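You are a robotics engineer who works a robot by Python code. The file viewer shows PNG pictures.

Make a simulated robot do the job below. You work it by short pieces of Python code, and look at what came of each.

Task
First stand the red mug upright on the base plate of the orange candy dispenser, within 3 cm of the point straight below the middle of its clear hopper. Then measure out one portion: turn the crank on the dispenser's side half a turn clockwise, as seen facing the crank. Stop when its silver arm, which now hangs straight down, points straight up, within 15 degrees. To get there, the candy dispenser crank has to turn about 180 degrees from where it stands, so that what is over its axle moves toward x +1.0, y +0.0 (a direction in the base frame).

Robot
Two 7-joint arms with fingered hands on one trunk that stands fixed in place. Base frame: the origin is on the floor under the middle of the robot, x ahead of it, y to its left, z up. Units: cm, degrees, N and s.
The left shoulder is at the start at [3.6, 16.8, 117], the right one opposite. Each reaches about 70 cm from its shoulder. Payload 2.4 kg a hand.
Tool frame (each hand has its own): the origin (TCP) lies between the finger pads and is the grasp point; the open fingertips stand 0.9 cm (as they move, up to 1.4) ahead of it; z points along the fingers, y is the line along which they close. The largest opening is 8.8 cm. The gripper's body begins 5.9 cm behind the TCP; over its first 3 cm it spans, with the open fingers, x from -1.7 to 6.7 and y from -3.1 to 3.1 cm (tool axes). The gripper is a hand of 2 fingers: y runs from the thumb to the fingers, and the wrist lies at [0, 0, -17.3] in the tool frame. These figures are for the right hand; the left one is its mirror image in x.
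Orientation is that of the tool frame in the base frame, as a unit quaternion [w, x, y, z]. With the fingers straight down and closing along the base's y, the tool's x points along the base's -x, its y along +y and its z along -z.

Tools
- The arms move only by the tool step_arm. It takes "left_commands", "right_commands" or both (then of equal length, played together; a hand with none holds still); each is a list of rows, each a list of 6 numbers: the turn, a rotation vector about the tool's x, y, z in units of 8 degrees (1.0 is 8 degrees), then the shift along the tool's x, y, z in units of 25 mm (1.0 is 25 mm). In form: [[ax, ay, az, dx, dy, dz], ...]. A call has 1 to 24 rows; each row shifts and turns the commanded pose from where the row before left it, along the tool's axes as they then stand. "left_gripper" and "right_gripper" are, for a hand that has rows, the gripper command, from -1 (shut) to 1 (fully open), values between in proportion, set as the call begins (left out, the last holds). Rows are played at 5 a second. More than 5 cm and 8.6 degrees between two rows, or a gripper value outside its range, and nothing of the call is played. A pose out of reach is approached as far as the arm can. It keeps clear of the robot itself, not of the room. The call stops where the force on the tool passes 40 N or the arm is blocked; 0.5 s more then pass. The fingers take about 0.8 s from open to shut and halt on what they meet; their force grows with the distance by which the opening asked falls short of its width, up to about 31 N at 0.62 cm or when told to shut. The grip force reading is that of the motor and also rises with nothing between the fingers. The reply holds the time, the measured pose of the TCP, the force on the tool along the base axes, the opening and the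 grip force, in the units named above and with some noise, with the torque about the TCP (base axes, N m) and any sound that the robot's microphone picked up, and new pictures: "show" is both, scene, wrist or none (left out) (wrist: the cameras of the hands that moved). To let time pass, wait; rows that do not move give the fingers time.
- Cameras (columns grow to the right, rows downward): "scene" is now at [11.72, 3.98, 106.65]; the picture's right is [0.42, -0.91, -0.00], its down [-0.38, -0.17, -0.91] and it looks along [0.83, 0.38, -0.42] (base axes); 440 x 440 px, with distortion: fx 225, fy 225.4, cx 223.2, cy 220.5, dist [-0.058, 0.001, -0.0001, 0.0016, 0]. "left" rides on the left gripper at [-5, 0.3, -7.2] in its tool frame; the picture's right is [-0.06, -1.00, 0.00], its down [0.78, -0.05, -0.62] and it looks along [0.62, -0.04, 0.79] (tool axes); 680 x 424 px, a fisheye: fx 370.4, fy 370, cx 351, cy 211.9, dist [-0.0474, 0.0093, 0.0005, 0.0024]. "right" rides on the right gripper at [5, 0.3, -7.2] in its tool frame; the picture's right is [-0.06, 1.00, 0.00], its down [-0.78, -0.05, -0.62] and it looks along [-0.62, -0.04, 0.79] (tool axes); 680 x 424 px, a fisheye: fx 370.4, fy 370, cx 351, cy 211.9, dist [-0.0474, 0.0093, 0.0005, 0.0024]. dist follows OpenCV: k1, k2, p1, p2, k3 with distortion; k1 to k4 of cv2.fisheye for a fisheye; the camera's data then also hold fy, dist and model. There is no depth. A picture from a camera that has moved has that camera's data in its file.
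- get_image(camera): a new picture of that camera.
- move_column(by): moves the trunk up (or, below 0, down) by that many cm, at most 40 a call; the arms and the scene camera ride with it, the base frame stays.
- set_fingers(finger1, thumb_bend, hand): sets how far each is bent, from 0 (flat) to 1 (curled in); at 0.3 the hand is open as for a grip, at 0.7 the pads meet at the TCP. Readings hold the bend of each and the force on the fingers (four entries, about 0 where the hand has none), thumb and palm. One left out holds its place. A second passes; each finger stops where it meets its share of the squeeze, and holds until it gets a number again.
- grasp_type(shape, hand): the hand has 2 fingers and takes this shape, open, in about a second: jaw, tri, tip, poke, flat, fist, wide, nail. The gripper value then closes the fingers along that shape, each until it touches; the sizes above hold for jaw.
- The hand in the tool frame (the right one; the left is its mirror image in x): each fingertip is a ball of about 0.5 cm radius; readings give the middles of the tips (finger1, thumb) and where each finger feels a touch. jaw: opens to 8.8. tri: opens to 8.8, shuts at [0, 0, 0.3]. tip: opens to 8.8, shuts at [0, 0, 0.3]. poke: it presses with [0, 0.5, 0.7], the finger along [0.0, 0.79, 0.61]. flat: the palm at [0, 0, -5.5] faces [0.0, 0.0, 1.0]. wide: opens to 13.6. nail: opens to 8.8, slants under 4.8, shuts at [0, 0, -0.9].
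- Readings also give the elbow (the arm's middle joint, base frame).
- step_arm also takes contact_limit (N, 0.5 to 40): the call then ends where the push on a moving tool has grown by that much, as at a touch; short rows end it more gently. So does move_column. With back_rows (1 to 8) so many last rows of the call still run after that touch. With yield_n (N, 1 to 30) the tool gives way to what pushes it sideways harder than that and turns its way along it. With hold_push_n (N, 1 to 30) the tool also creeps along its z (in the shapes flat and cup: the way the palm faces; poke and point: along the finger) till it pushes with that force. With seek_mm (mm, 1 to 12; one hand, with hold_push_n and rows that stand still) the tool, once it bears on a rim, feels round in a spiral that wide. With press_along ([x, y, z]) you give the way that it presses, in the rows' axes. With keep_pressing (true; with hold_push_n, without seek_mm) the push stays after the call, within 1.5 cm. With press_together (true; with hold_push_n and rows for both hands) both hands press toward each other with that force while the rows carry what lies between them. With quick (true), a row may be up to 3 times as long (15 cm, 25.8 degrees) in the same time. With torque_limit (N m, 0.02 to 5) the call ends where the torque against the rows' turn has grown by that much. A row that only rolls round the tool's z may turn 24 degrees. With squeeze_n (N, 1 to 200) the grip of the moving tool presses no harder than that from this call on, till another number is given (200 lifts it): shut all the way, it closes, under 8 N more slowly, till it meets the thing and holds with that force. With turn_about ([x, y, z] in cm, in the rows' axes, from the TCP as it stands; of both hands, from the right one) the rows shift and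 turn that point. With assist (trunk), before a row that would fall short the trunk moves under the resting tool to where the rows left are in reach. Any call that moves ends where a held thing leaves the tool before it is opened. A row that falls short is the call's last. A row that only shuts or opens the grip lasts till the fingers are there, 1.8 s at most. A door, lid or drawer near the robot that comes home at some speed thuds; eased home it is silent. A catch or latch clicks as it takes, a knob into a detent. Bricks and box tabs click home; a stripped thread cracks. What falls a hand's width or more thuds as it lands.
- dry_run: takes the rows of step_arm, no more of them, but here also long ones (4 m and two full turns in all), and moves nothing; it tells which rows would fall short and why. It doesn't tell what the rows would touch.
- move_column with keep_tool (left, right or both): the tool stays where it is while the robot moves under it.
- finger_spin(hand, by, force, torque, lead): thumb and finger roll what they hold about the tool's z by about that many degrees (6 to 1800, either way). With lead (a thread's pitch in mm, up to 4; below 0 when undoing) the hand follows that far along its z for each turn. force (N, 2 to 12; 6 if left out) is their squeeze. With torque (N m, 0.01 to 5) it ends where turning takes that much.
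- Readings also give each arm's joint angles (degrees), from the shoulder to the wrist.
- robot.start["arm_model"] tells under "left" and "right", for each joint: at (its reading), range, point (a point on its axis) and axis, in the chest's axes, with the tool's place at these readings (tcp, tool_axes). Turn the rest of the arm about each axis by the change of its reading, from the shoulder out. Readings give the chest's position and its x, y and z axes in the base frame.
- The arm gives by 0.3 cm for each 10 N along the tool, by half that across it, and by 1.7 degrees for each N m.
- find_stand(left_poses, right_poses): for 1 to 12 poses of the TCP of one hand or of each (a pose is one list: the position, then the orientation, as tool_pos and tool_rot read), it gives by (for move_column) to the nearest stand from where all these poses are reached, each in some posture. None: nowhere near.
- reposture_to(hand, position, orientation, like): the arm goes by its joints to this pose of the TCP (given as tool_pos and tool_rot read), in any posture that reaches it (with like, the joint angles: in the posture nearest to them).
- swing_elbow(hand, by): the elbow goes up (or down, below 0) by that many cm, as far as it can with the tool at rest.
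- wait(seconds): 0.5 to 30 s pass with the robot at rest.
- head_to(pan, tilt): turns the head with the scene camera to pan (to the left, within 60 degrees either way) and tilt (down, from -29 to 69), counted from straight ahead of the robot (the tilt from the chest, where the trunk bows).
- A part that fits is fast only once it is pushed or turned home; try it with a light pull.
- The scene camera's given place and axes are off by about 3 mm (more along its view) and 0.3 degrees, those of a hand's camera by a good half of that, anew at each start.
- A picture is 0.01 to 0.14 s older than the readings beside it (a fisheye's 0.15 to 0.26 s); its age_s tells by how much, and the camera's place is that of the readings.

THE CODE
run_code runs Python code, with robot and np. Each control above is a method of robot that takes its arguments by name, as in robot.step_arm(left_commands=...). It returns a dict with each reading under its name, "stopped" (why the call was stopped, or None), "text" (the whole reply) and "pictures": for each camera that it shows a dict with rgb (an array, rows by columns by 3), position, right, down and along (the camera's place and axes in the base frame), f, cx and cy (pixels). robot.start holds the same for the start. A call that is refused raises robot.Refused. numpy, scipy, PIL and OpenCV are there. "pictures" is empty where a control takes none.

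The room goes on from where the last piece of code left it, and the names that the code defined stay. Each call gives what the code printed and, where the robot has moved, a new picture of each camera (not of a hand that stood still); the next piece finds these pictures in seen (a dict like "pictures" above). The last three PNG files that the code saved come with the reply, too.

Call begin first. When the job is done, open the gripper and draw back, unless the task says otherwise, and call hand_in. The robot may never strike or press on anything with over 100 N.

Request:
begin()

```text
The code runs in /workdir/runs/start0.
time: 0.0
left_tool_pos: [32.26, 30.86, 110.63]
left_tool_rot: [-0.001, 0.001, 1.0, -0.001]
left_contact_force: [0.2, 0.1, 0.3]
left_wrist_torque: [-0.03, 0.0, -0.02]
left_grip_width: 8.77
left_grasp_force: 0.1
left_shape: jaw
left_bend: [0.3, 0.3]
left_finger forces: [0.0, 0.0, 0.0, 0.0, 0.0, 0.1]
left_fingertips: [[0.03, 4.83, 0.26], [-0.01, -4.99, 0.3]]
left_joint angles: [83.7, 75.7, -54.0, 112.8, 98.3, -115.1, 128.2]
left_elbow: [12.44, 42.61, 117.01]
right_tool_pos: [35.65, -3.23, 120.8]
right_tool_rot: [0.0, -0.001, 1.0, -0.001]
right_contact_force: [0.0, -0.6, -0.3]
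right_wrist_torque: [0.0, 0.0, -0.02]
right_grip_width: 8.82
right_grasp_force: 0.0
right_shape: jaw
right_bend: [0.3, 0.3]
right_finger forces: [0.1, 0.0, 0.0, 0.0, 0.0, 0.1]
right_fingertips: [[0.04, 4.98, 0.42], [-0.02, -4.93, 0.24]]
right_joint angles: [113.2, 21.8, -70.5, 91.3, 110.6, -115.2, -12.8]
right_elbow: [27.78, -24.54, 126.41]
trunk travel left (down, up): [-40.0, 45.0]
chest position: [1.93, -0.0, 117.2]
chest axes: [[0.9978, -0.0001, -0.0665], [0.0, 1.0, -0.0012], [0.0665, 0.0012, 0.9978]]
head pan, tilt: [24.7, 24.5]
at 0 s; pictures: scene, right, left
```

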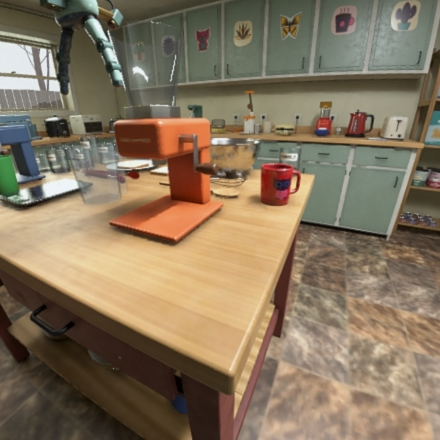

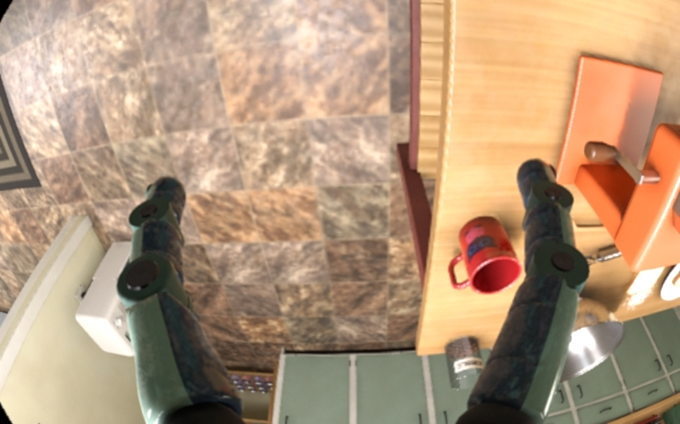

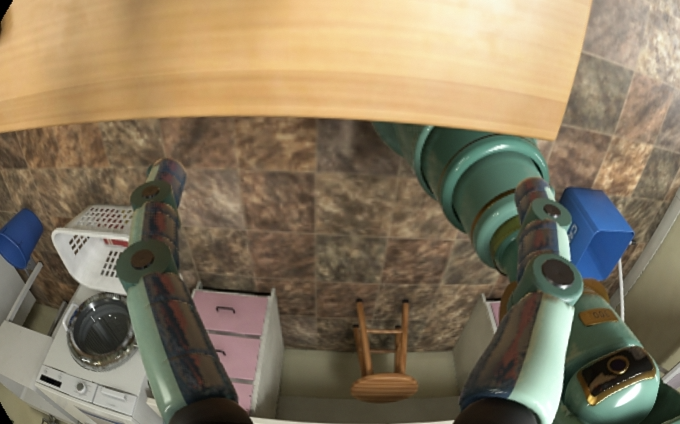

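```python
import numpy as np, cv2
from PIL import Image
from scipy.spatial.transform import Rotation as Rot
st=robot.start
print(st.keys())
for k,p in st['pictures'].items():
    print(k,{a:(b if a!='rgb' else b.shape) for a,b in p.items()})
print(st['arm_model'])
def save(p,name,crop=None,s=2):
    im=Image.fromarray(p['rgb'])
    if crop: im=im.crop(crop)
    im=im.resize((int(im.width*s),int(im.height*s)),Image.BICUBIC); im.save(name)
save(st['pictures']['scene'],'a.png',(60,0,330,270),4)
save(st['pictures']['right'],'b.png',(380,0,680,424),2.5)
```

```text
dict_keys(['stopped', 'text', 'time', 'left_tool_pos', 'left_tool_rot', 'left_contact_force', 'left_wrist_torque', 'left_grip_width', 'left_grasp_force', 'left_shape', 'left_bend', 'left_finger forces', 'left_fingertips', 'left_joint angles', 'left_elbow', 'right_tool_pos', 'right_tool_rot', 'right_contact_force', 'right_wrist_torque', 'right_grip_width', 'right_grasp_force', 'right_shape', 'right_bend', 'right_finger forces', 'right_fingertips', 'right_joint angles', 'right_elbow', 'trunk travel left (down, up)', 'chest position', 'chest axes', 'head pan, tilt', 'pictures', 'arm_model'])
scene {'position': array([ 11.72,   3.98, 106.65]), 'right': array([ 4.177e-01, -9.086e-01, -3.000e-04]), 'down': array([-0.3803, -0.1746, -0.9082]), 'along': array([ 0.8251,  0.3795, -0.4185]), 'f': 225.0, 'cx': 223.2, 'cy': 220.5, 'fy': 225.4, 'dist': array([-0.058 ,  0.001 , -0.0001,  0.0016,  0.    ]), 'model': 'radial', 'age_s': 0.034, 'rgb': (440, 440, 3)}
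right {'position': array([ 30.69,  -2.97, 127.9 ]), 'right': array([ 0.0615,  0.9981, -0.0022]), 'down': array([ 0.7835, -0.0469,  0.6197]), 'along': array([ 0.6183, -0.0397, -0.7849]), 'f': 370.4, 'cx': 351.0, 'cy': 211.9, 'fy': 370.0, 'dist': array([-0.0474,  0.0093,  0.0005,  0.0024]), 'model': 'fisheye', 'age_s': 0.188, 'rgb': (424, 680, 3)}
left {'position': array([ 37.18,  31.09, 117.83]), 'right': array([ 6.200e-02, -9.981e-01, -1.000e-04]), 'down': array([-0.7832, -0.0487,  0.6199]), 'along': array([-0.6187, -0.0383, -0.7847]), 'f': 370.4, 'cx': 351.0, 'cy': 211.9, 'fy': 370.0, 'dist': array([-0.0474,  0.0093,  0.0005,  0.0024]), 'model': 'fisheye', 'age_s': 0.199, 'rgb': (424, 680, 3)}
{'left': {'at': [83.65, 75.7, -53.97, 112.77, 98.33, -115.12, 128.16], 'range': [[-66.0, 170.0], [-23.0, 147.0], [-147.0, 147.0], [2.0, 144.0], [-164.0, 164.0], [-115.0, 115.0], [-172.0, 172.0]], 'point': [[1.62, 10.23, 0.03], [1.62, 16.64, 0.04], [3.61, 24.5, -0.16], [10.57, 42.3, 0.73], [17.53, 40.07, 4.96], [29.1, 30.57, 12.96], [29.47, 30.57, 7.48]], 'axis': [[0.0001, -1.0, -0.0012], [0.1073, -0.0012, 0.9942], [-0.2454, -0.9691, 0.0253], [0.48, -0.1442, -0.8654], [-0.6816, 0.5597, -0.4713], [-0.616, -0.7866, -0.0432], [-0.0682, -0.0014, 0.9977]], 'slides': [False, False, False, False, False, False, False], 'tcp': [30.28, 30.59, -4.31], 'tool_axes': [[-0.9977, -0.0004, -0.0682], [-0.0005, 1.0, 0.0014], [0.0682, 0.0014, -0.9977]]}, 'right': {'at': [113.23, 21.83, -70.48, 91.32, 110.62, -115.16, -12.76], 'range': [[-66.0, 170.0], [-23.0, 147.0], [-147.0, 147.0], [2.0, 144.0], [-164.0, 164.0], [-115.0, 115.0], [-172.0, 172.0]], 'point': [[1.62, -10.51, 0.01], [1.62, -16.92, 0.0], [8.53, -19.94, 2.99], [25.17, -24.59, 11.19], [28.88, -18.5, 15.74], [31.75, -3.52, 23.18], [32.13, -3.52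, 17.69]], 'axis': [[0.0001, -1.0, -0.0012], [0.3974, 0.0011, -0.9176], [0.8519, -0.3722, 0.3685], [-0.4886, -0.3112, 0.8151], [0.1691, 0.8827, 0.4384], [0.9732, -0.2198, 0.0674], [0.0692, 0.0007, -0.9976]], 'slides': [False, False, False, False, False, False, False], 'tcp': [32.94, -3.51, 5.91], 'tool_axes': [[-0.9976, -0.001, -0.0692], [-0.0011, 1.0, 0.0006], [0.0692, 0.0007, -0.9976]]}}
at 0 s; pictures: a.png, b.png
```

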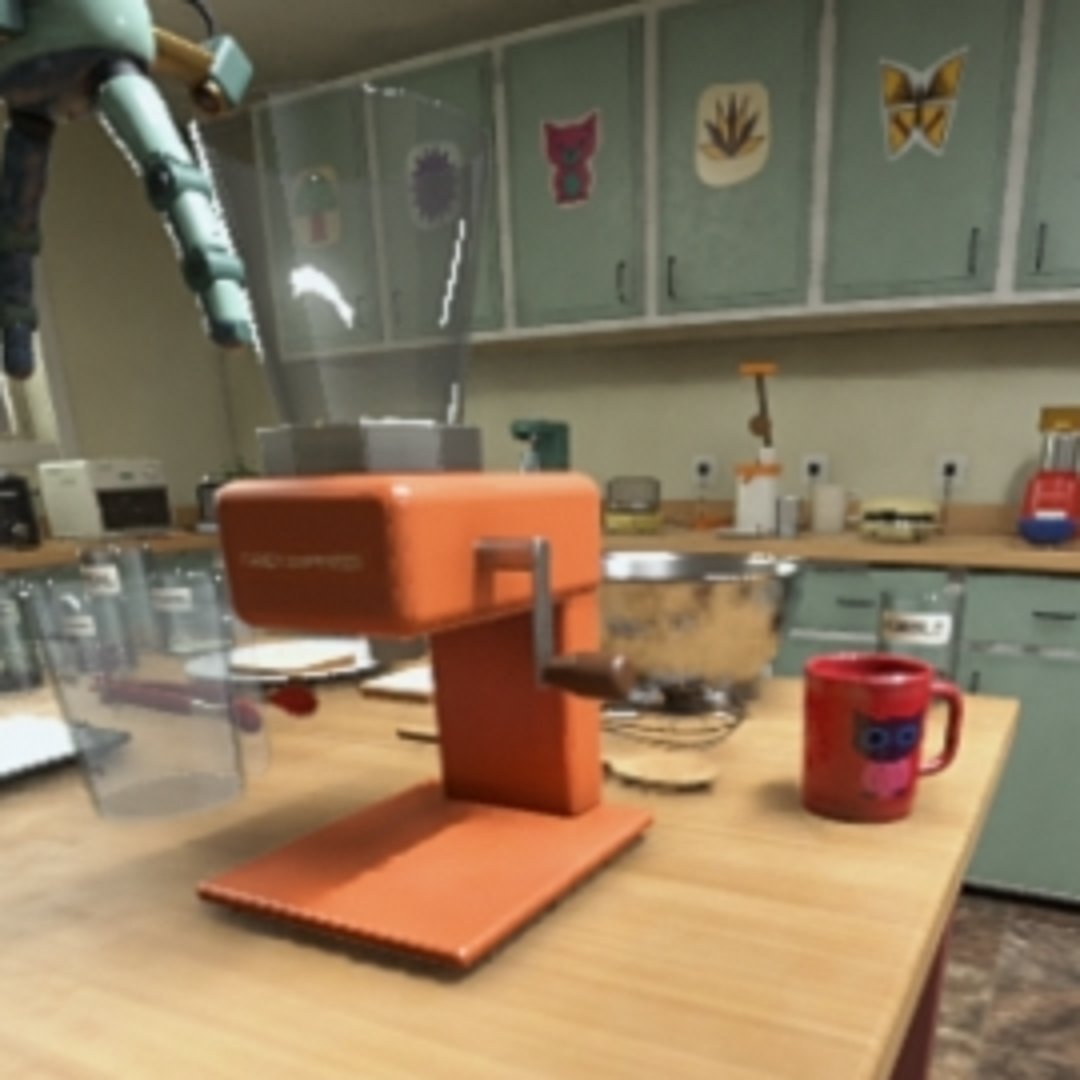

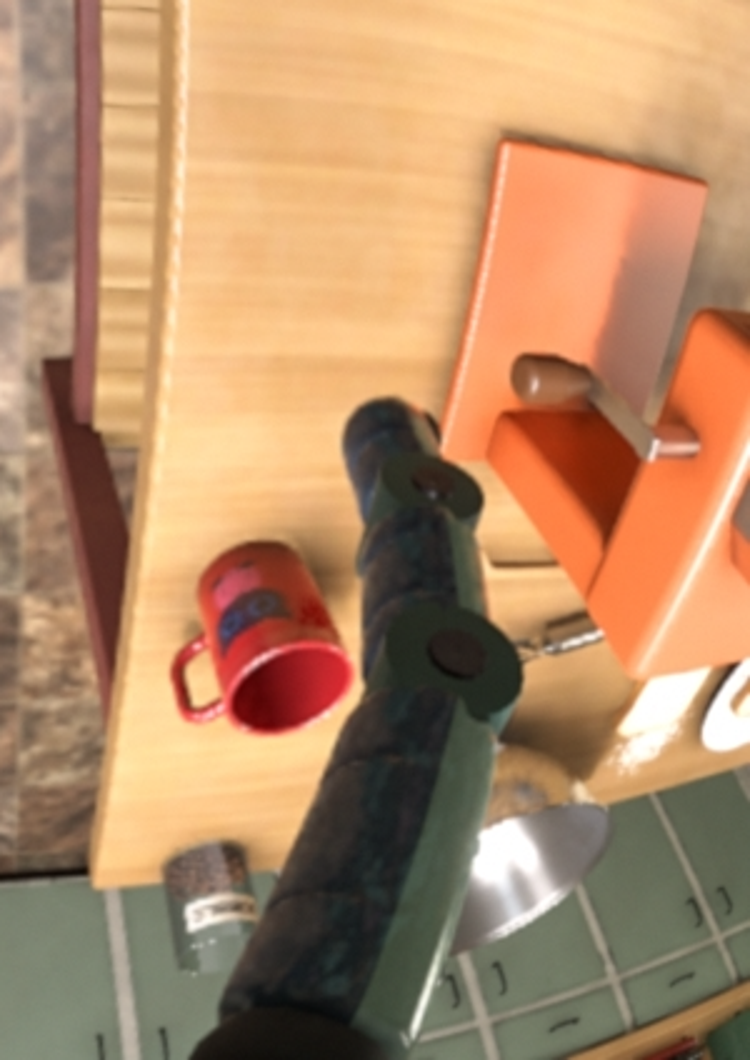

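```python
def ray(p,u,v):
    K=np.array([[p['f'],0,p['cx']],[0,p['fy'],p['cy']],[0,0,1.]])
    pt=np.array([[[u,v]]],float)
    if p['model']=='fisheye':
        xd=(u-p['cx'])/p['f']; yd=(v-p['cy'])/p['fy']; td=np.hypot(xd,yd); k=p['dist']; t=td
        for _ in range(30):
            f=t*(1+k[0]*t**2+k[1]*t**4+k[2]*t**6+k[3]*t**8)-td
            df=1+3*k[0]*t**2+5*k[1]*t**4+7*k[2]*t**6+9*k[3]*t**8
            t-=f/df
        c=np.array([np.sin(t)*xd/max(td,1e-9),np.sin(t)*yd/max(td,1e-9),np.cos(t)])
    else:
        n=cv2.undistortPoints(pt,K,np.array(p['dist']))[0,0]; c=np.array([n[0],n[1],1.])
    d=c[0]*p['right']+c[1]*p['down']+c[2]*p['along']
    return np.array(p['position'],float),d/np.linalg.norm(d)
def proj(p,X):
    X=np.atleast_2d(np.array(X,float))-p['position']
    c=np.stack([X@p['right'],X@p['down'],X@p['along']],1)
    k=p['dist']
    if p['model']=='fisheye':
        r=np.hypot(c[:,0],c[:,1]); t=np.arctan2(r,c[:,2]); td=t*(1+k[0]*t**2+k[1]*t**4+k[2]*t**6+k[3]*t**8)
        x=c[:,0]/np.maximum(r,1e-9)*td; y=c[:,1]/np.maximum(r,1e-9)*td
    else:
        a=c[:,0]/c[:,2]; b=c[:,1]/c[:,2]; r2=a*a+b*b; rad=1+k[0]*r2+k[1]*r2**2+k[4]*r2**3
        x=a*rad+2*k[2]*a*b+k[3]*(r2+2*a*a); y=b*rad+k[2]*(r2+2*b*b)+2*k[3]*a*b
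    return np.stack([p['f']*x+p['cx'],p['fy']*y+p['cy']],1)
def tri(rs):
    A=np.zeros((3,3)); b=np.zeros(3)
    for o,d in rs:
        M=np.eye(3)-np.outer(d,d); A+=M; b+=M@o
    X=np.linalg.solve(A,b)
    return X,[round(float(np.linalg.norm(np.cross(X-o,d))),2) for o,d in rs]
def onz(r,z):
    o,d=r; return o+d*(z-o[2])/d[2]
def cr(p,u,v,x0,y0,s): return ray(p,x0+(u+.5)/s-.5,y0+(v+.5)/s-.5)
np.set_printoptions(precision=2,suppress=True)
S0=st['pictures']['scene']; R0=st['pictures']['right']; L0=st['pictures']['left']
for n,a,b in [('plateFR',(465,958),(503,141)),('plateFL',(198,888),(707,183)),('plateBR',(652,818),(441,457)),('axle',(541,548),(655,445)),('knob',(622,678),(525,378)),('mugrim',(868,663),(290,688)),('tablecorner',(1019,700),(93,886))]:
    print(n,*tri([cr(S0,*a,60,0,4),cr(R0,*b,380,0,2.5)]))
```

```text
plateFR [39.43 25.67 87.2 ] [0.18, 0.18]
plateFL [39.42 42.36 87.31] [0.2, 0.2]
plateBR [59.15 25.92 87.01] [0.03, 0.03]
axle [ 47.18  25.62 103.6 ] [0.1, 0.1]
knob [47.32 21.73 98.19] [0.21, 0.21]
mugrim [68.57 15.17 95.65] [0.3, 0.3]
tablecorner [105.71   7.59  86.31] [0.21, 0.21]
at 0 s; pictures: none, as the robot has not moved
```

```python
r=robot.head_to(pan=45,tilt=15); S1=r['pictures']['scene']; save(S1,'a.png',None,2.4)
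r=robot.head_to(pan=40,tilt=55); S2=r['pictures']['scene']; save(S2,'b.png',None,2)
r=robot.head_to(pan=25,tilt=10); S3=r['pictures']['scene']; save(S3,'c.png',(90,60,330,300),4.5)
print(r['text'])
for p in (S1,S2,S3): print(p['position'],p['along'])
```

```text
time: 4.2
left_tool_pos: [32.28, 30.88, 110.64]
left_tool_rot: [-0.002, 0.001, 1.0, -0.001]
left_contact_force: [0.3, -1.0, 1.1]
left_wrist_torque: [0.0, -0.02, -0.02]
left_grip_width: 8.77
left_grasp_force: 0.0
left_shape: jaw
left_bend: [0.3, 0.3]
left_finger forces: [0.1, 0.0, 0.0, 0.0, 0.0, 0.0]
left_fingertips: [[0.03, 4.83, 0.26], [-0.01, -4.99, 0.3]]
left_joint angles: [83.7, 75.7, -53.9, 112.6, 98.4, -115.2, 128.1]
left_elbow: [12.44, 42.61, 117.01]
right_tool_pos: [35.63, -3.26, 120.78]
right_tool_rot: [-0.001, -0.001, 1.0, -0.002]
right_contact_force: [-0.1, 0.9, 0.0]
right_wrist_torque: [-0.03, -0.06, -0.03]
right_grip_width: 8.82
right_grasp_force: 0.1
right_shape: jaw
right_bend: [0.3, 0.3]
right_finger forces: [0.0, 0.0, 0.1, 0.0, 0.0, 0.0]
right_fingertips: [[0.04, 4.98, 0.42], [-0.02, -4.93, 0.24]]
right_joint angles: [113.2, 21.9, -70.5, 91.4, 110.7, -115.2, -12.7]
right_elbow: [28.09, -24.55, 126.6]
trunk travel left (down, up): [-40.0, 45.0]
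chest position: [1.93, -0.0, 117.2]
chest axes: [[0.9978, -0.0001, -0.0665], [0.0, 1.0, -0.0012], [0.0665, 0.0012, 0.9978]]
head pan, tilt: [24.9, 10.0]
[ 10.48   6.15 108.2 ] [ 0.74  0.62 -0.26]
[  9.28   4.19 102.19] [ 0.47  0.32 -0.82]
[ 11.78   4.05 109.01] [ 0.89  0.41 -0.18]
at 4 s; pictures: scene, a.png, b.png, c.png
```

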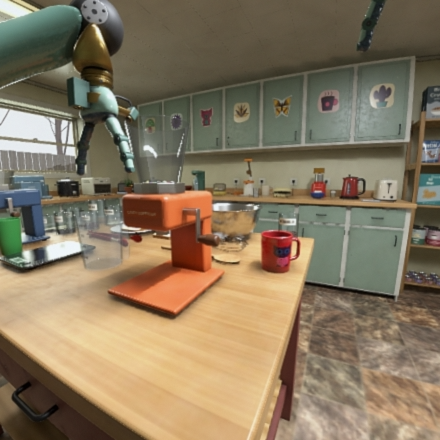

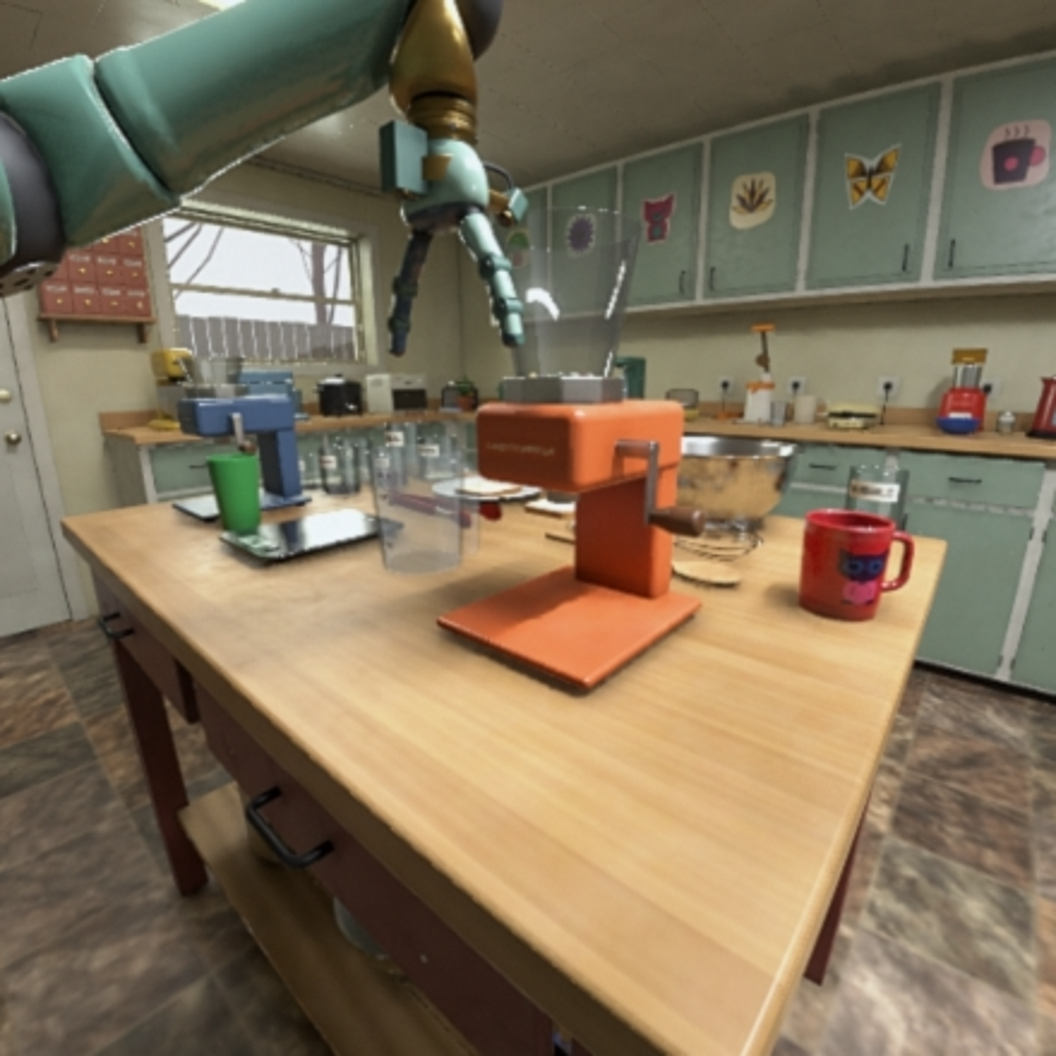

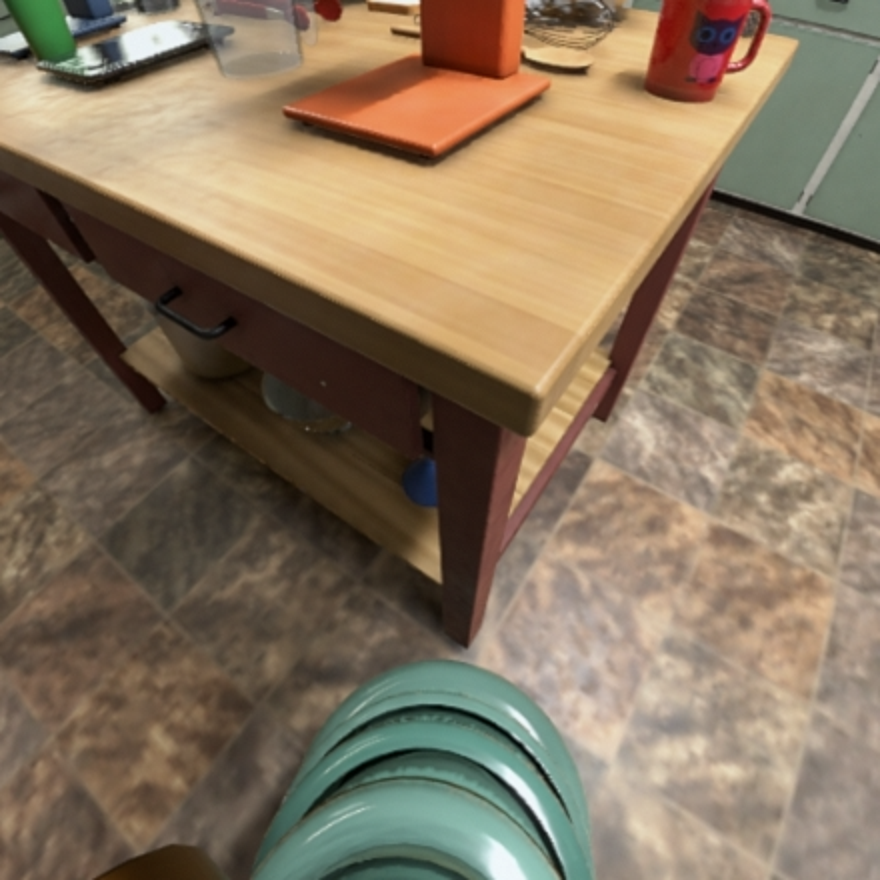

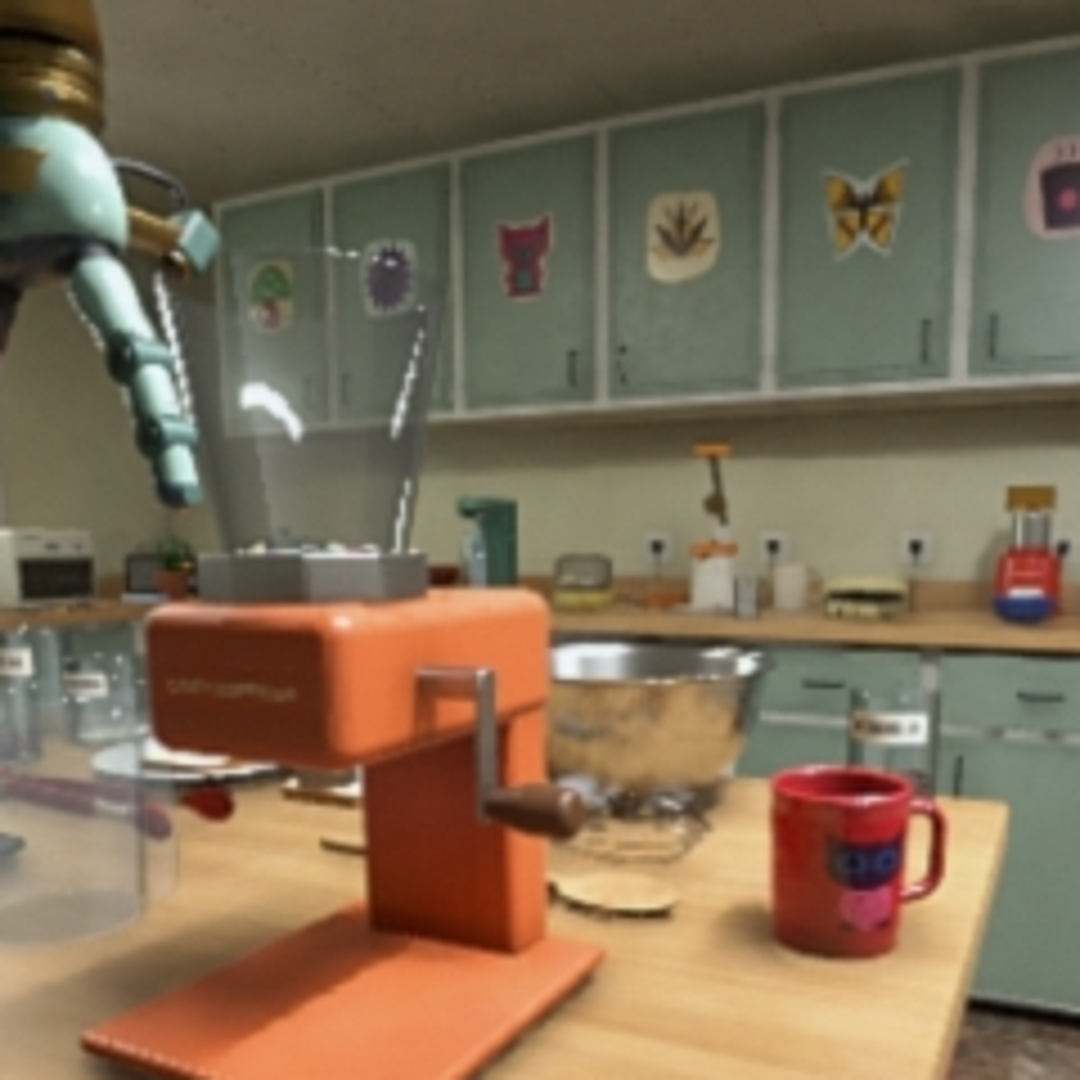

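```python
def q2R(q): return Rot.from_quat([q[1],q[2],q[3],q[0]])
def R2q(R):
    q=R.as_quat(); return [float(q[3]),float(q[0]),float(q[1]),float(q[2])]
def frame(z,y):
    z=np.array(z,float); z/=np.linalg.norm(z); y=np.array(y,float); y-=z*(y@z); y/=np.linalg.norm(y)
    return Rot.from_matrix(np.stack([np.cross(y,z),y,z],1))
last=r
def pose(h,rd=None):
    rd=rd or last
    return np.array(rd[h+'_tool_pos'],float),q2R(rd[h+'_tool_rot'])
def rows_for(p,R,wps,step=2.5,astep=7.):
    rows=[]
    for (p1,R1) in wps:
        p1=np.array(p1,float); R1=R if R1 is None else R1
        rv=(R.inv()*R1).as_rotvec()
        n=int(max(1,np.ceil(np.linalg.norm(p1-p)/step-1e-6),np.ceil(np.degrees(np.linalg.norm(rv))/astep-1e-6)))
        dp=(p1-p)/n
        for i in range(n):
            rows.append([*map(float,np.degrees(rv/n)/8),*map(float,R.inv().apply(dp)/2.5)])
            R=R*Rot.from_rotvec(rv/n)
        p=p1
    return rows
def brief(r,h):
    p,R=pose(h,r); M=R.as_matrix()
    print(f"t={r['time']} stop={r['stopped']} {h} p={p} z={M[:,2]} y={M[:,1]} F={r[h+'_contact_force']} T={r[h+'_wrist_torque']} w={r[h+'_grip_width']} gf={r[h+'_grasp_force']}\n   q={r[h+'_joint angles']} elbow={r[h+'_elbow']} chest={r['chest position']}")
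    for l in r['text'].split('\n'):
        if not any(l.startswith(s) for s in ('left_','right_','time','trunk travel','chest','head pan')): print('   >',l)
def move(h,wps,step=2.5,astep=7.,grip=None,quiet=False,**kw):
    global last
    p,R=pose(h); rows=rows_for(p,R,wps,step,astep)
    for i in range(0,len(rows),24):
        a={h+'_commands':rows[i:i+24]}
        if grip is not None: a[h+'_gripper']=grip
        last=robot.step_arm(**a,**kw)
        if last['stopped']: break
    if not quiet or last['stopped']: brief(last,h)
    return last
def dry(h,wps,step=2.5,astep=7.):
    p,R=pose(h); rows=rows_for(p,R,wps,step,astep)
    if len(rows)>24: rows=rows_for(p,R,wps,step*len(rows)/18,astep*len(rows)/18)
    d=robot.dry_run(**{h+'_commands':rows}); print(len(rows),'rows:',d['text']); return d
for n,a in [('near corner',(535,393)),('front edge',(0,148)),('far',(798,40)),('mugL',(645,88)),('mugR',(716,92)),('mugfront',(682,101)),('jug',(262,78))]:
    print(n,onz(cr(S2,*a,0,0,2),86.2))
for n,a in [('jugL',(385,565)),('jugR',(462,562)),('spoon',(706,583)),('spoonR',(741,578)),('tray',(268,560)),('mugfront',(836,620)),('farleft',(62,520)),('whisk',(720,562))]:
    print(n,onz(cr(S1,*a,0,0,2.4),86.2))
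```

```text
near corner [23.08  8.63 86.2 ]
front edge [22.6  66.27 86.2 ]
far [108.75   8.41  86.2 ]
mugL [68.33 18.96 86.2 ]
mugR [72.65 12.42 86.2 ]
mugfront [67.   14.56 86.2 ]
jug [47.81 55.81 86.2 ]
jugL [47.21 62.11 86.2 ]
jugR [54.31 55.55 86.2 ]
spoon [67.09 28.53 86.2 ]
spoonR [71.29 26.   86.2 ]
tray [38.31 75.62 86.2 ]
mugfront [65.5  14.49 86.2 ]
farleft [ 23.47 127.11  86.2 ]
whisk [75.44 30.23 86.2 ]
at 4 s; pictures: none, as the robot has not moved
```

```python
Rr=Rot.from_euler('z',45,degrees=True)*Rot.from_euler('y',-20,degrees=True)*frame([0,0,-1],[0,1,0])
print(Rr.as_matrix())
d=dry('right',[([49,2,114],Rr)])
for nm,h,p,z,y in [('L horiz','left',[69,15.5,92],[1,0,0],[0,-1,0]),('L horiz flip','left',[69,15.5,92],[1,0,0],[0,1,0]),('L 30','left',[69,15.5,92],[.87,0,-.5],[0,1,0]),('L 45','left',[69,15.5,93],[.7,0,-.7],[0,1,0]),('L 60','left',[69,15.5,93],[.5,0,-.87],[0,1,0]),('L down','left',[69,15.5,93],[0,0,-1],[1,0,0]),('R diag','right',[69,15.5,92],[.87,.5,0],[.5,-.87,0]),('R side','right',[69,10,92],[.5,.87,0],[.87,-.5,0]),('R crank','right',[47,23,98],[0,1,0],[1,0,0])]:
    print(nm, robot.find_stand(**{h+'_poses':[p+R2q(frame(z,y))]})['text'])
```

```text
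[[-0.66 -0.71  0.24]
 [-0.66  0.71  0.24]
 [-0.34 -0.   -0.94]]
8 rows: every row is in reach
right fingertips at the last pose, as now bent (base frame): [[45.5, 5.5, 113.7], [52.4, -1.5, 113.7]]
L horiz by: -30.0
L horiz flip by: -30.0
L 30 by: -20.0
L 45 by: None
L 60 by: None
L down by: None
R diag by: None
R side by: None
R crank by: -30.0
at 4 s; pictures: scene
```

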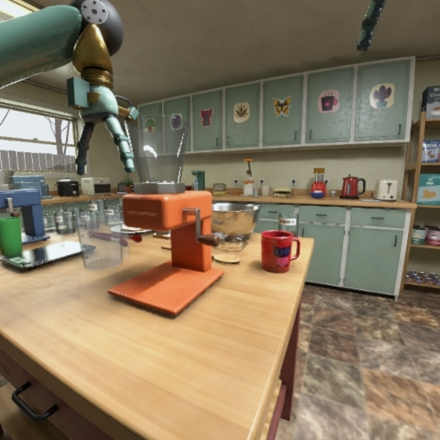

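```python
r=move('right',[([49,2,114],Rr)])
R1=robot.get_image(camera='right')['pictures']['right']; save(R1,'a.png',None,2)
```

```text
t=6.2 stop=None right p=[ 48.94   1.94 113.98] z=[ 0.24  0.24 -0.94] y=[-0.71  0.71  0.  ] F=[-0.2, -1.5, -0.2] T=[0.0, 0.0, -0.03] w=8.82 gf=0.0
   q=[106.1, 15.8, -80.7, 72.7, 93.1, -85.9, -76.4] elbow=[29.63, -21.41, 122.91] chest=[1.93, 0.28, 117.23]
   > right joints allow a turn about the tool's z of: [250.0, -90.0]
at 6 s; pictures: scene, right, a.png
```

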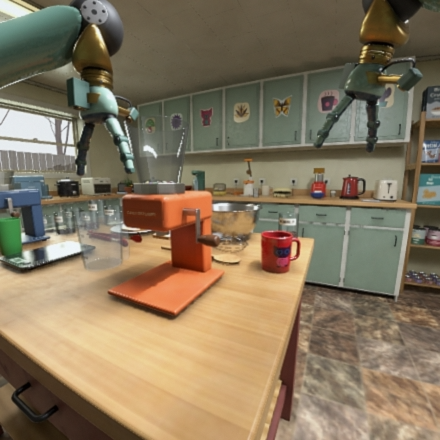

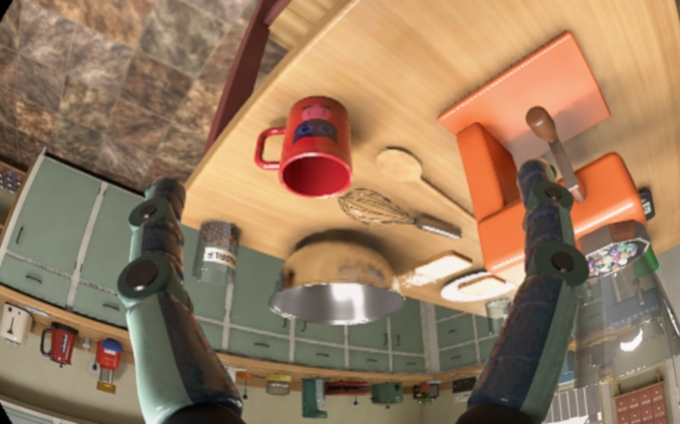

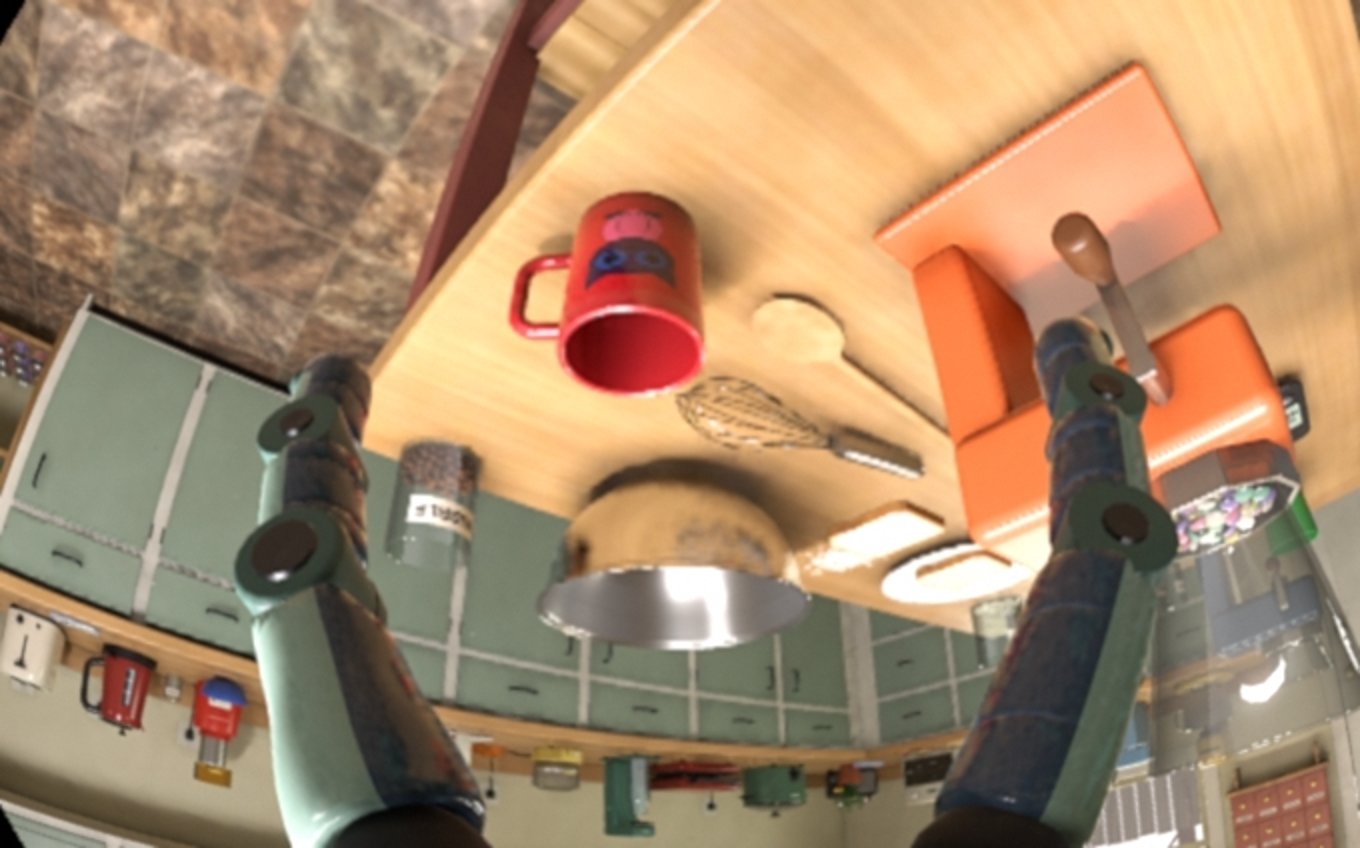

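```python
Rr2=Rot.from_euler('z',85,degrees=True)*Rot.from_euler('y',-40,degrees=True)*frame([0,0,-1],[0,1,0])
d=dry('right',[([46,8,108],Rr2)])
if 'every row' in d['text']:
    r=move('right',[([46,8,108],Rr2)])
    R2=robot.get_image(camera='right')['pictures']['right']; save(R2,'a.png',None,2)
save(R1,'b.png',(240,80,380,220),7)
```

```text
7 rows: every row is in reach
right fingertips at the last pose, as now bent (base frame): [[41.1, 8.7, 107.7], [51.0, 7.7, 107.8]]
t=8.6 stop=None right p=[ 45.84   7.87 108.02] z=[ 0.06  0.64 -0.77] y=[-1.    0.09 -0.  ] F=[0.3, -0.5, 0.5] T=[0.04, -0.04, -0.02] w=8.82 gf=0.1
   q=[87.5, 18.5, -71.2, 80.4, 98.1, -68.9, -116.2] elbow=[30.12, -23.11, 115.05] chest=[1.92, 0.27, 117.23]
   > right joints allow a turn about the tool's z of: [320.0, -50.0]
at 9 s; pictures: scene, right, a.png, b.png
```

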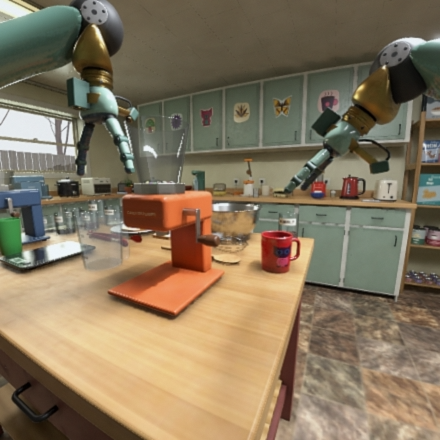

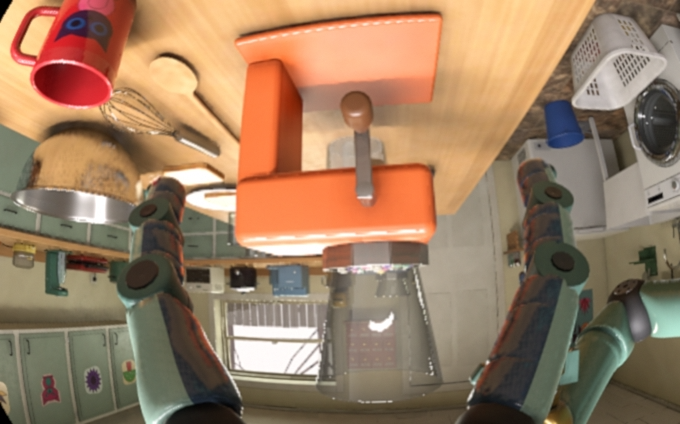

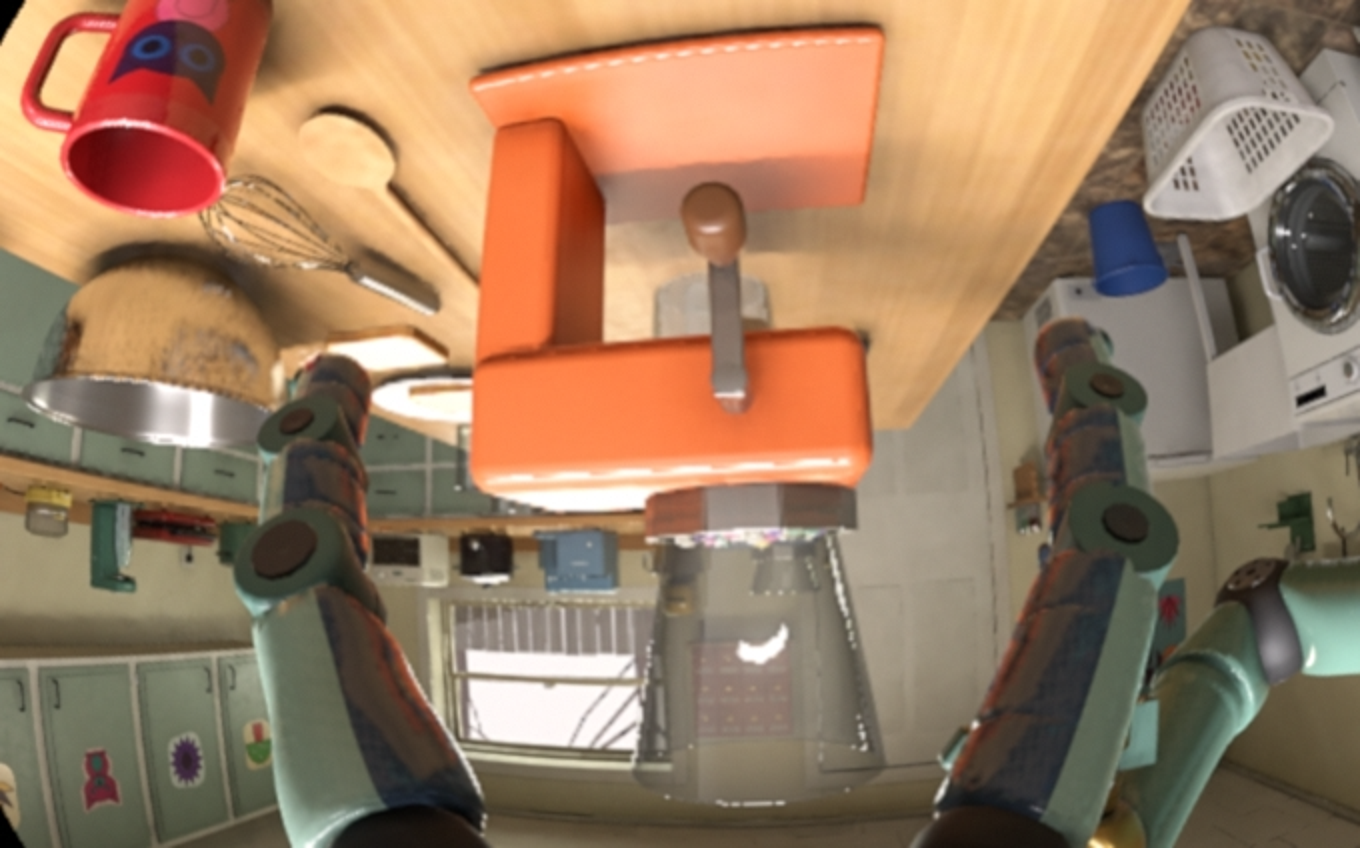

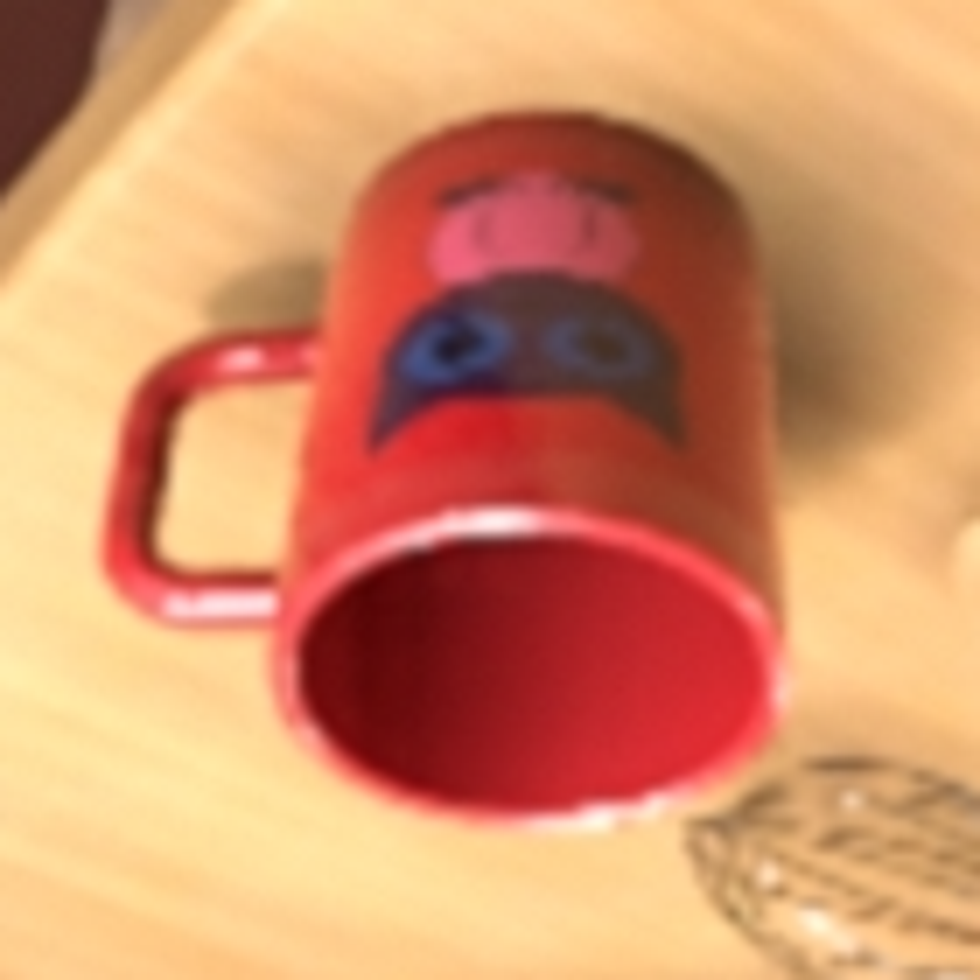

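```python
from scipy.optimize import least_squares
def A(p,u,v): return cr(p,u,v,0,0,2)
def S3r(u,v): return cr(S3,u,v,90,60,4.5)
def S0r(u,v): return cr(S0,u,v,60,0,4)
def R0r(u,v): return cr(R0,u,v,380,0,2.5)
for n,rs in [('plateFR',[S0r(465,958),R0r(503,141),A(R1,1137,66),A(R2,880,32)]),
 ('plateFL',[S0r(198,888),R0r(707,183),A(R1,1221,230),A(R2,864,202)]),
 ('plateBR',[S0r(652,818),R0r(441,457),A(R1,876,237),A(R2,473,84)]),
 ('axle',[S0r(541,548),S3r(487,680),R0r(655,445),A(R2,731,385)]),
 ('knobend',[S0r(622,678),S3r(571,813),R0r(523,378),A(R1,1072,230),A(R2,711,204)]),
 ('collar top ctr',[S3r(312,556),A(R2,752,527)]),
 ('hopper top ctr',[S0r(345,135),A(R2,759,770)]),
 ('handle top outer',[S3r(938,812),R0r(190,712),cr(R1,130,590,240,80,7),A(R2,33,112)]),
 ('handle bot outer',[S3r(930,885),R0r(183,660),cr(R1,160,375,240,80,7),A(R2,66,28)]),
 ('head front bottom R',[S3r(337,768),A(R2,862,333)]),
 ('head front top R',[S3r(337,615),A(R2,868,470)]),
 ('column front bottom R',[S3r(513,953),A(R2,556,120)]),
 ]:
    print(n,*tri(rs))
rim=[cr(R1,u,v,240,80,7) for u,v in [(270,660),(300,590),(380,535),(500,505),(620,520),(730,575),(790,680),(760,755),(680,808),(560,830),(420,810),(320,755)]]
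rim+=[A(R2,u,v) for u,v in [(61,157),(85,126),(135,119),(195,140),(226,180),(210,208),(160,217),(95,198)]]
rim+=[S3r(u,v) for u,v in [(770,783),(840,765),(914,786)]]
rim+=[R0r(u,v) for u,v in [(223,706),(250,660),(310,637),(353,670),(330,712),(270,735)]]
f=lambda x:[np.linalg.norm(onz(q,x[2])[:2]-x[:2])-x[3] for q in rim]
s=least_squares(f,[69,15,95.5,4]); print('rim',s.x,np.abs(s.fun).max())
bot=[cr(R1,u,v,240,80,7) for u,v in [(370,180),(450,125),(540,108),(640,120),(725,180)]]+[S3r(u,v) for u,v in [(785,945),(840,958),(890,952)]]+[cr(S2,u,v,0,0,2) for u,v in [(652,94),(682,101),(710,99)]]
f=lambda x:[np.linalg.norm(onz(q,x[0])[:2]-s.x[:2])-x[1] for q in bot]
s2=least_squares(f,[86,4]); print('bottom',s2.x,s2.fun)
```

```text
plateFR [39.41 25.61 87.16] [0.25, 0.12, 0.14, 0.19]
plateFL [39.3  42.18 87.42] [0.2, 0.23, 0.1, 0.17]
plateBR [58.96 25.8  87.06] [0.08, 0.12, 0.06, 0.1]
axle [ 47.11  25.6  103.53] [0.15, 0.08, 0.12, 0.1]
knobend [47.14 21.63 98.19] [0.24, 0.19, 0.32, 0.11, 0.14]
collar top ctr [ 47.1   34.47 108.3 ] [0.16, 0.16]
hopper top ctr [ 47.2   34.42 120.01] [0.06, 0.06]
handle top outer [72.92 10.31 93.32] [0.07, 0.34, 0.22, 0.19]
handle bot outer [73.38 10.5  88.5 ] [0.07, 0.17, 0.1, 0.14]
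head front bottom R [ 41.68  29.11 100.59] [0.05, 0.05]
head front top R [ 41.95  28.99 106.41] [0.06, 0.06]
column front bottom R [55.68 29.56 87.53] [0.07, 0.07]
rim [68.61 15.06 95.61  3.96] 0.4501217197174272
bottom [86.53  3.51] [-0.   -0.06 -0.08  0.   -0.04  0.52  0.43  0.27  0.22 -0.62 -0.65]
at 9 s; pictures: none, as the robot has not moved
```

```python
r=move('right',[([40,-22,120],Rot.from_euler('z',55,degrees=True)*Rot.from_euler('y',-25,degrees=True)*frame([0,0,-1],[0,1,0]))])
AM=st['arm_model']
def fk(h,q,rd=None):
    rd=rd or last
    m=AM[h]; R=Rot.identity(); t=np.zeros(3); pts=[]
    for i in range(7):
        a=np.array(m['axis'][i]); c=np.array(m['point'][i]); pts.append(R.apply(c)+t)
        Ri=Rot.from_rotvec(a/np.linalg.norm(a)*np.radians(q[i]-m['at'][i]))
        t=t+R.apply(c-Ri.apply(c)); R=R*Ri
    pts.append(R.apply(m['tcp'])+t)
    C=np.array(rd['chest axes']).T; cp=np.array(rd['chest position'])
    T=R*Rot.from_matrix(np.array(m['tool_axes']).T)
    return np.array(pts)@C.T+cp, Rot.from_matrix(C)*T
P,T=fk('right',last['right_joint angles']); print(P,T.as_matrix(),pose('right')[1].as_matrix())
def LH(yaw,tilt): # left hand, camera on top
    return Rot.from_euler('z',yaw,degrees=True)*Rot.from_euler('y',tilt,degrees=True)*frame([1,0,0],[0,1,0])
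d=dry('left',[([34,20,112],LH(0,60)),([48,12,113],LH(8,15))])
print(d.keys())
```

```text
t=12.0 stop=None right p=[ 40.15 -21.92 120.2 ] z=[ 0.24  0.35 -0.91] y=[-0.82  0.57  0.  ] F=[0.0, 0.0, -0.5] T=[0.01, -0.03, 0.03] w=8.82 gf=0.1
   q=[108.0, 60.5, -66.8, 95.5, 108.7, -99.9, -102.3] elbow=[18.55, -39.41, 121.65] chest=[1.88, -0.05, 116.61]
   > right joints allow a turn about the tool's z of: [280.0, -70.0]
[[  3.5  -10.56 116.51]
 [  3.5  -16.97 116.5 ]
 [  7.37 -24.03 117.48]
 [ 18.26 -39.27 121.36]
 [ 24.77 -37.27 126.36]
 [ 35.45 -28.22 135.96]
 [ 36.79 -26.3  130.98]
 [ 39.65 -22.17 120.3 ]] [[-0.52 -0.82  0.24]
 [-0.74  0.57  0.35]
 [-0.43  0.   -0.9 ]] [[-0.52 -0.82  0.24]
 [-0.74  0.57  0.35]
 [-0.42  0.   -0.91]]
12 rows: every row is in reach
left fingertips at the last pose, as now bent (base frame): [[47.5, 16.9, 113.1], [48.9, 7.1, 113.0]]
dict_keys(['stopped', 'text', 'every row is in reach', 'left fingertips at the last pose, as now bent (base frame)', 'pictures'])
at 12 s; pictures: scene, right
```

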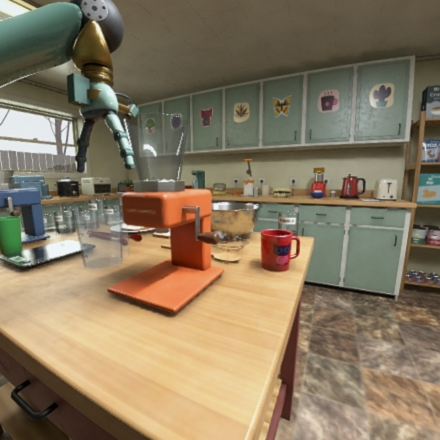

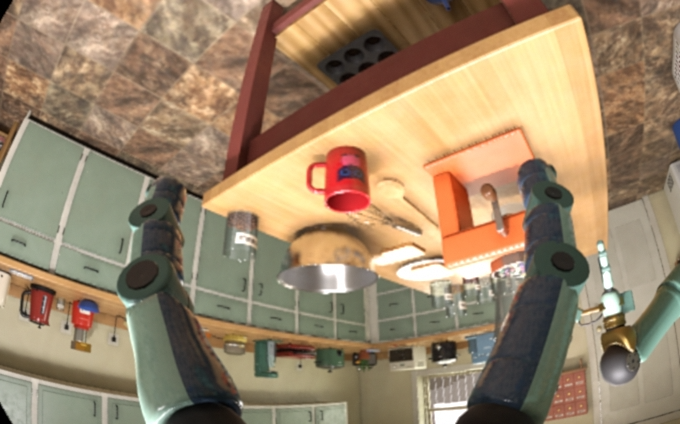

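```python
r=move('left',[([34,20,112],LH(0,60)),([48,12,113],LH(8,15))])
print(fk('left',last['left_joint angles'])[0])
```

```text
t=15.6 stop=None left p=[ 47.94  12.16 112.98] z=[ 0.96  0.14 -0.26] y=[-0.14  0.99  0.  ] F=[-0.2, 0.6, 0.4] T=[0.03, 0.0, 0.04] w=8.77 gf=0.1
   q=[76.1, 42.2, -67.4, 126.6, 9.9, -93.6, 164.2] elbow=[24.55, 33.34, 110.87] chest=[2.06, -0.18, 116.62]
   > left joints allow a turn about the tool's z of: [360.0, -80.0]
[[  3.68  10.05 116.54]
 [  3.68  16.46 116.56]
 [  9.4   21.91 114.75]
 [ 24.71  32.76 111.  ]
 [ 28.6   25.54 112.99]
 [ 31.1    9.41 117.67]
 [ 36.35  10.18 116.26]
 [ 47.66  11.84 113.26]]
at 16 s; pictures: scene, left
```

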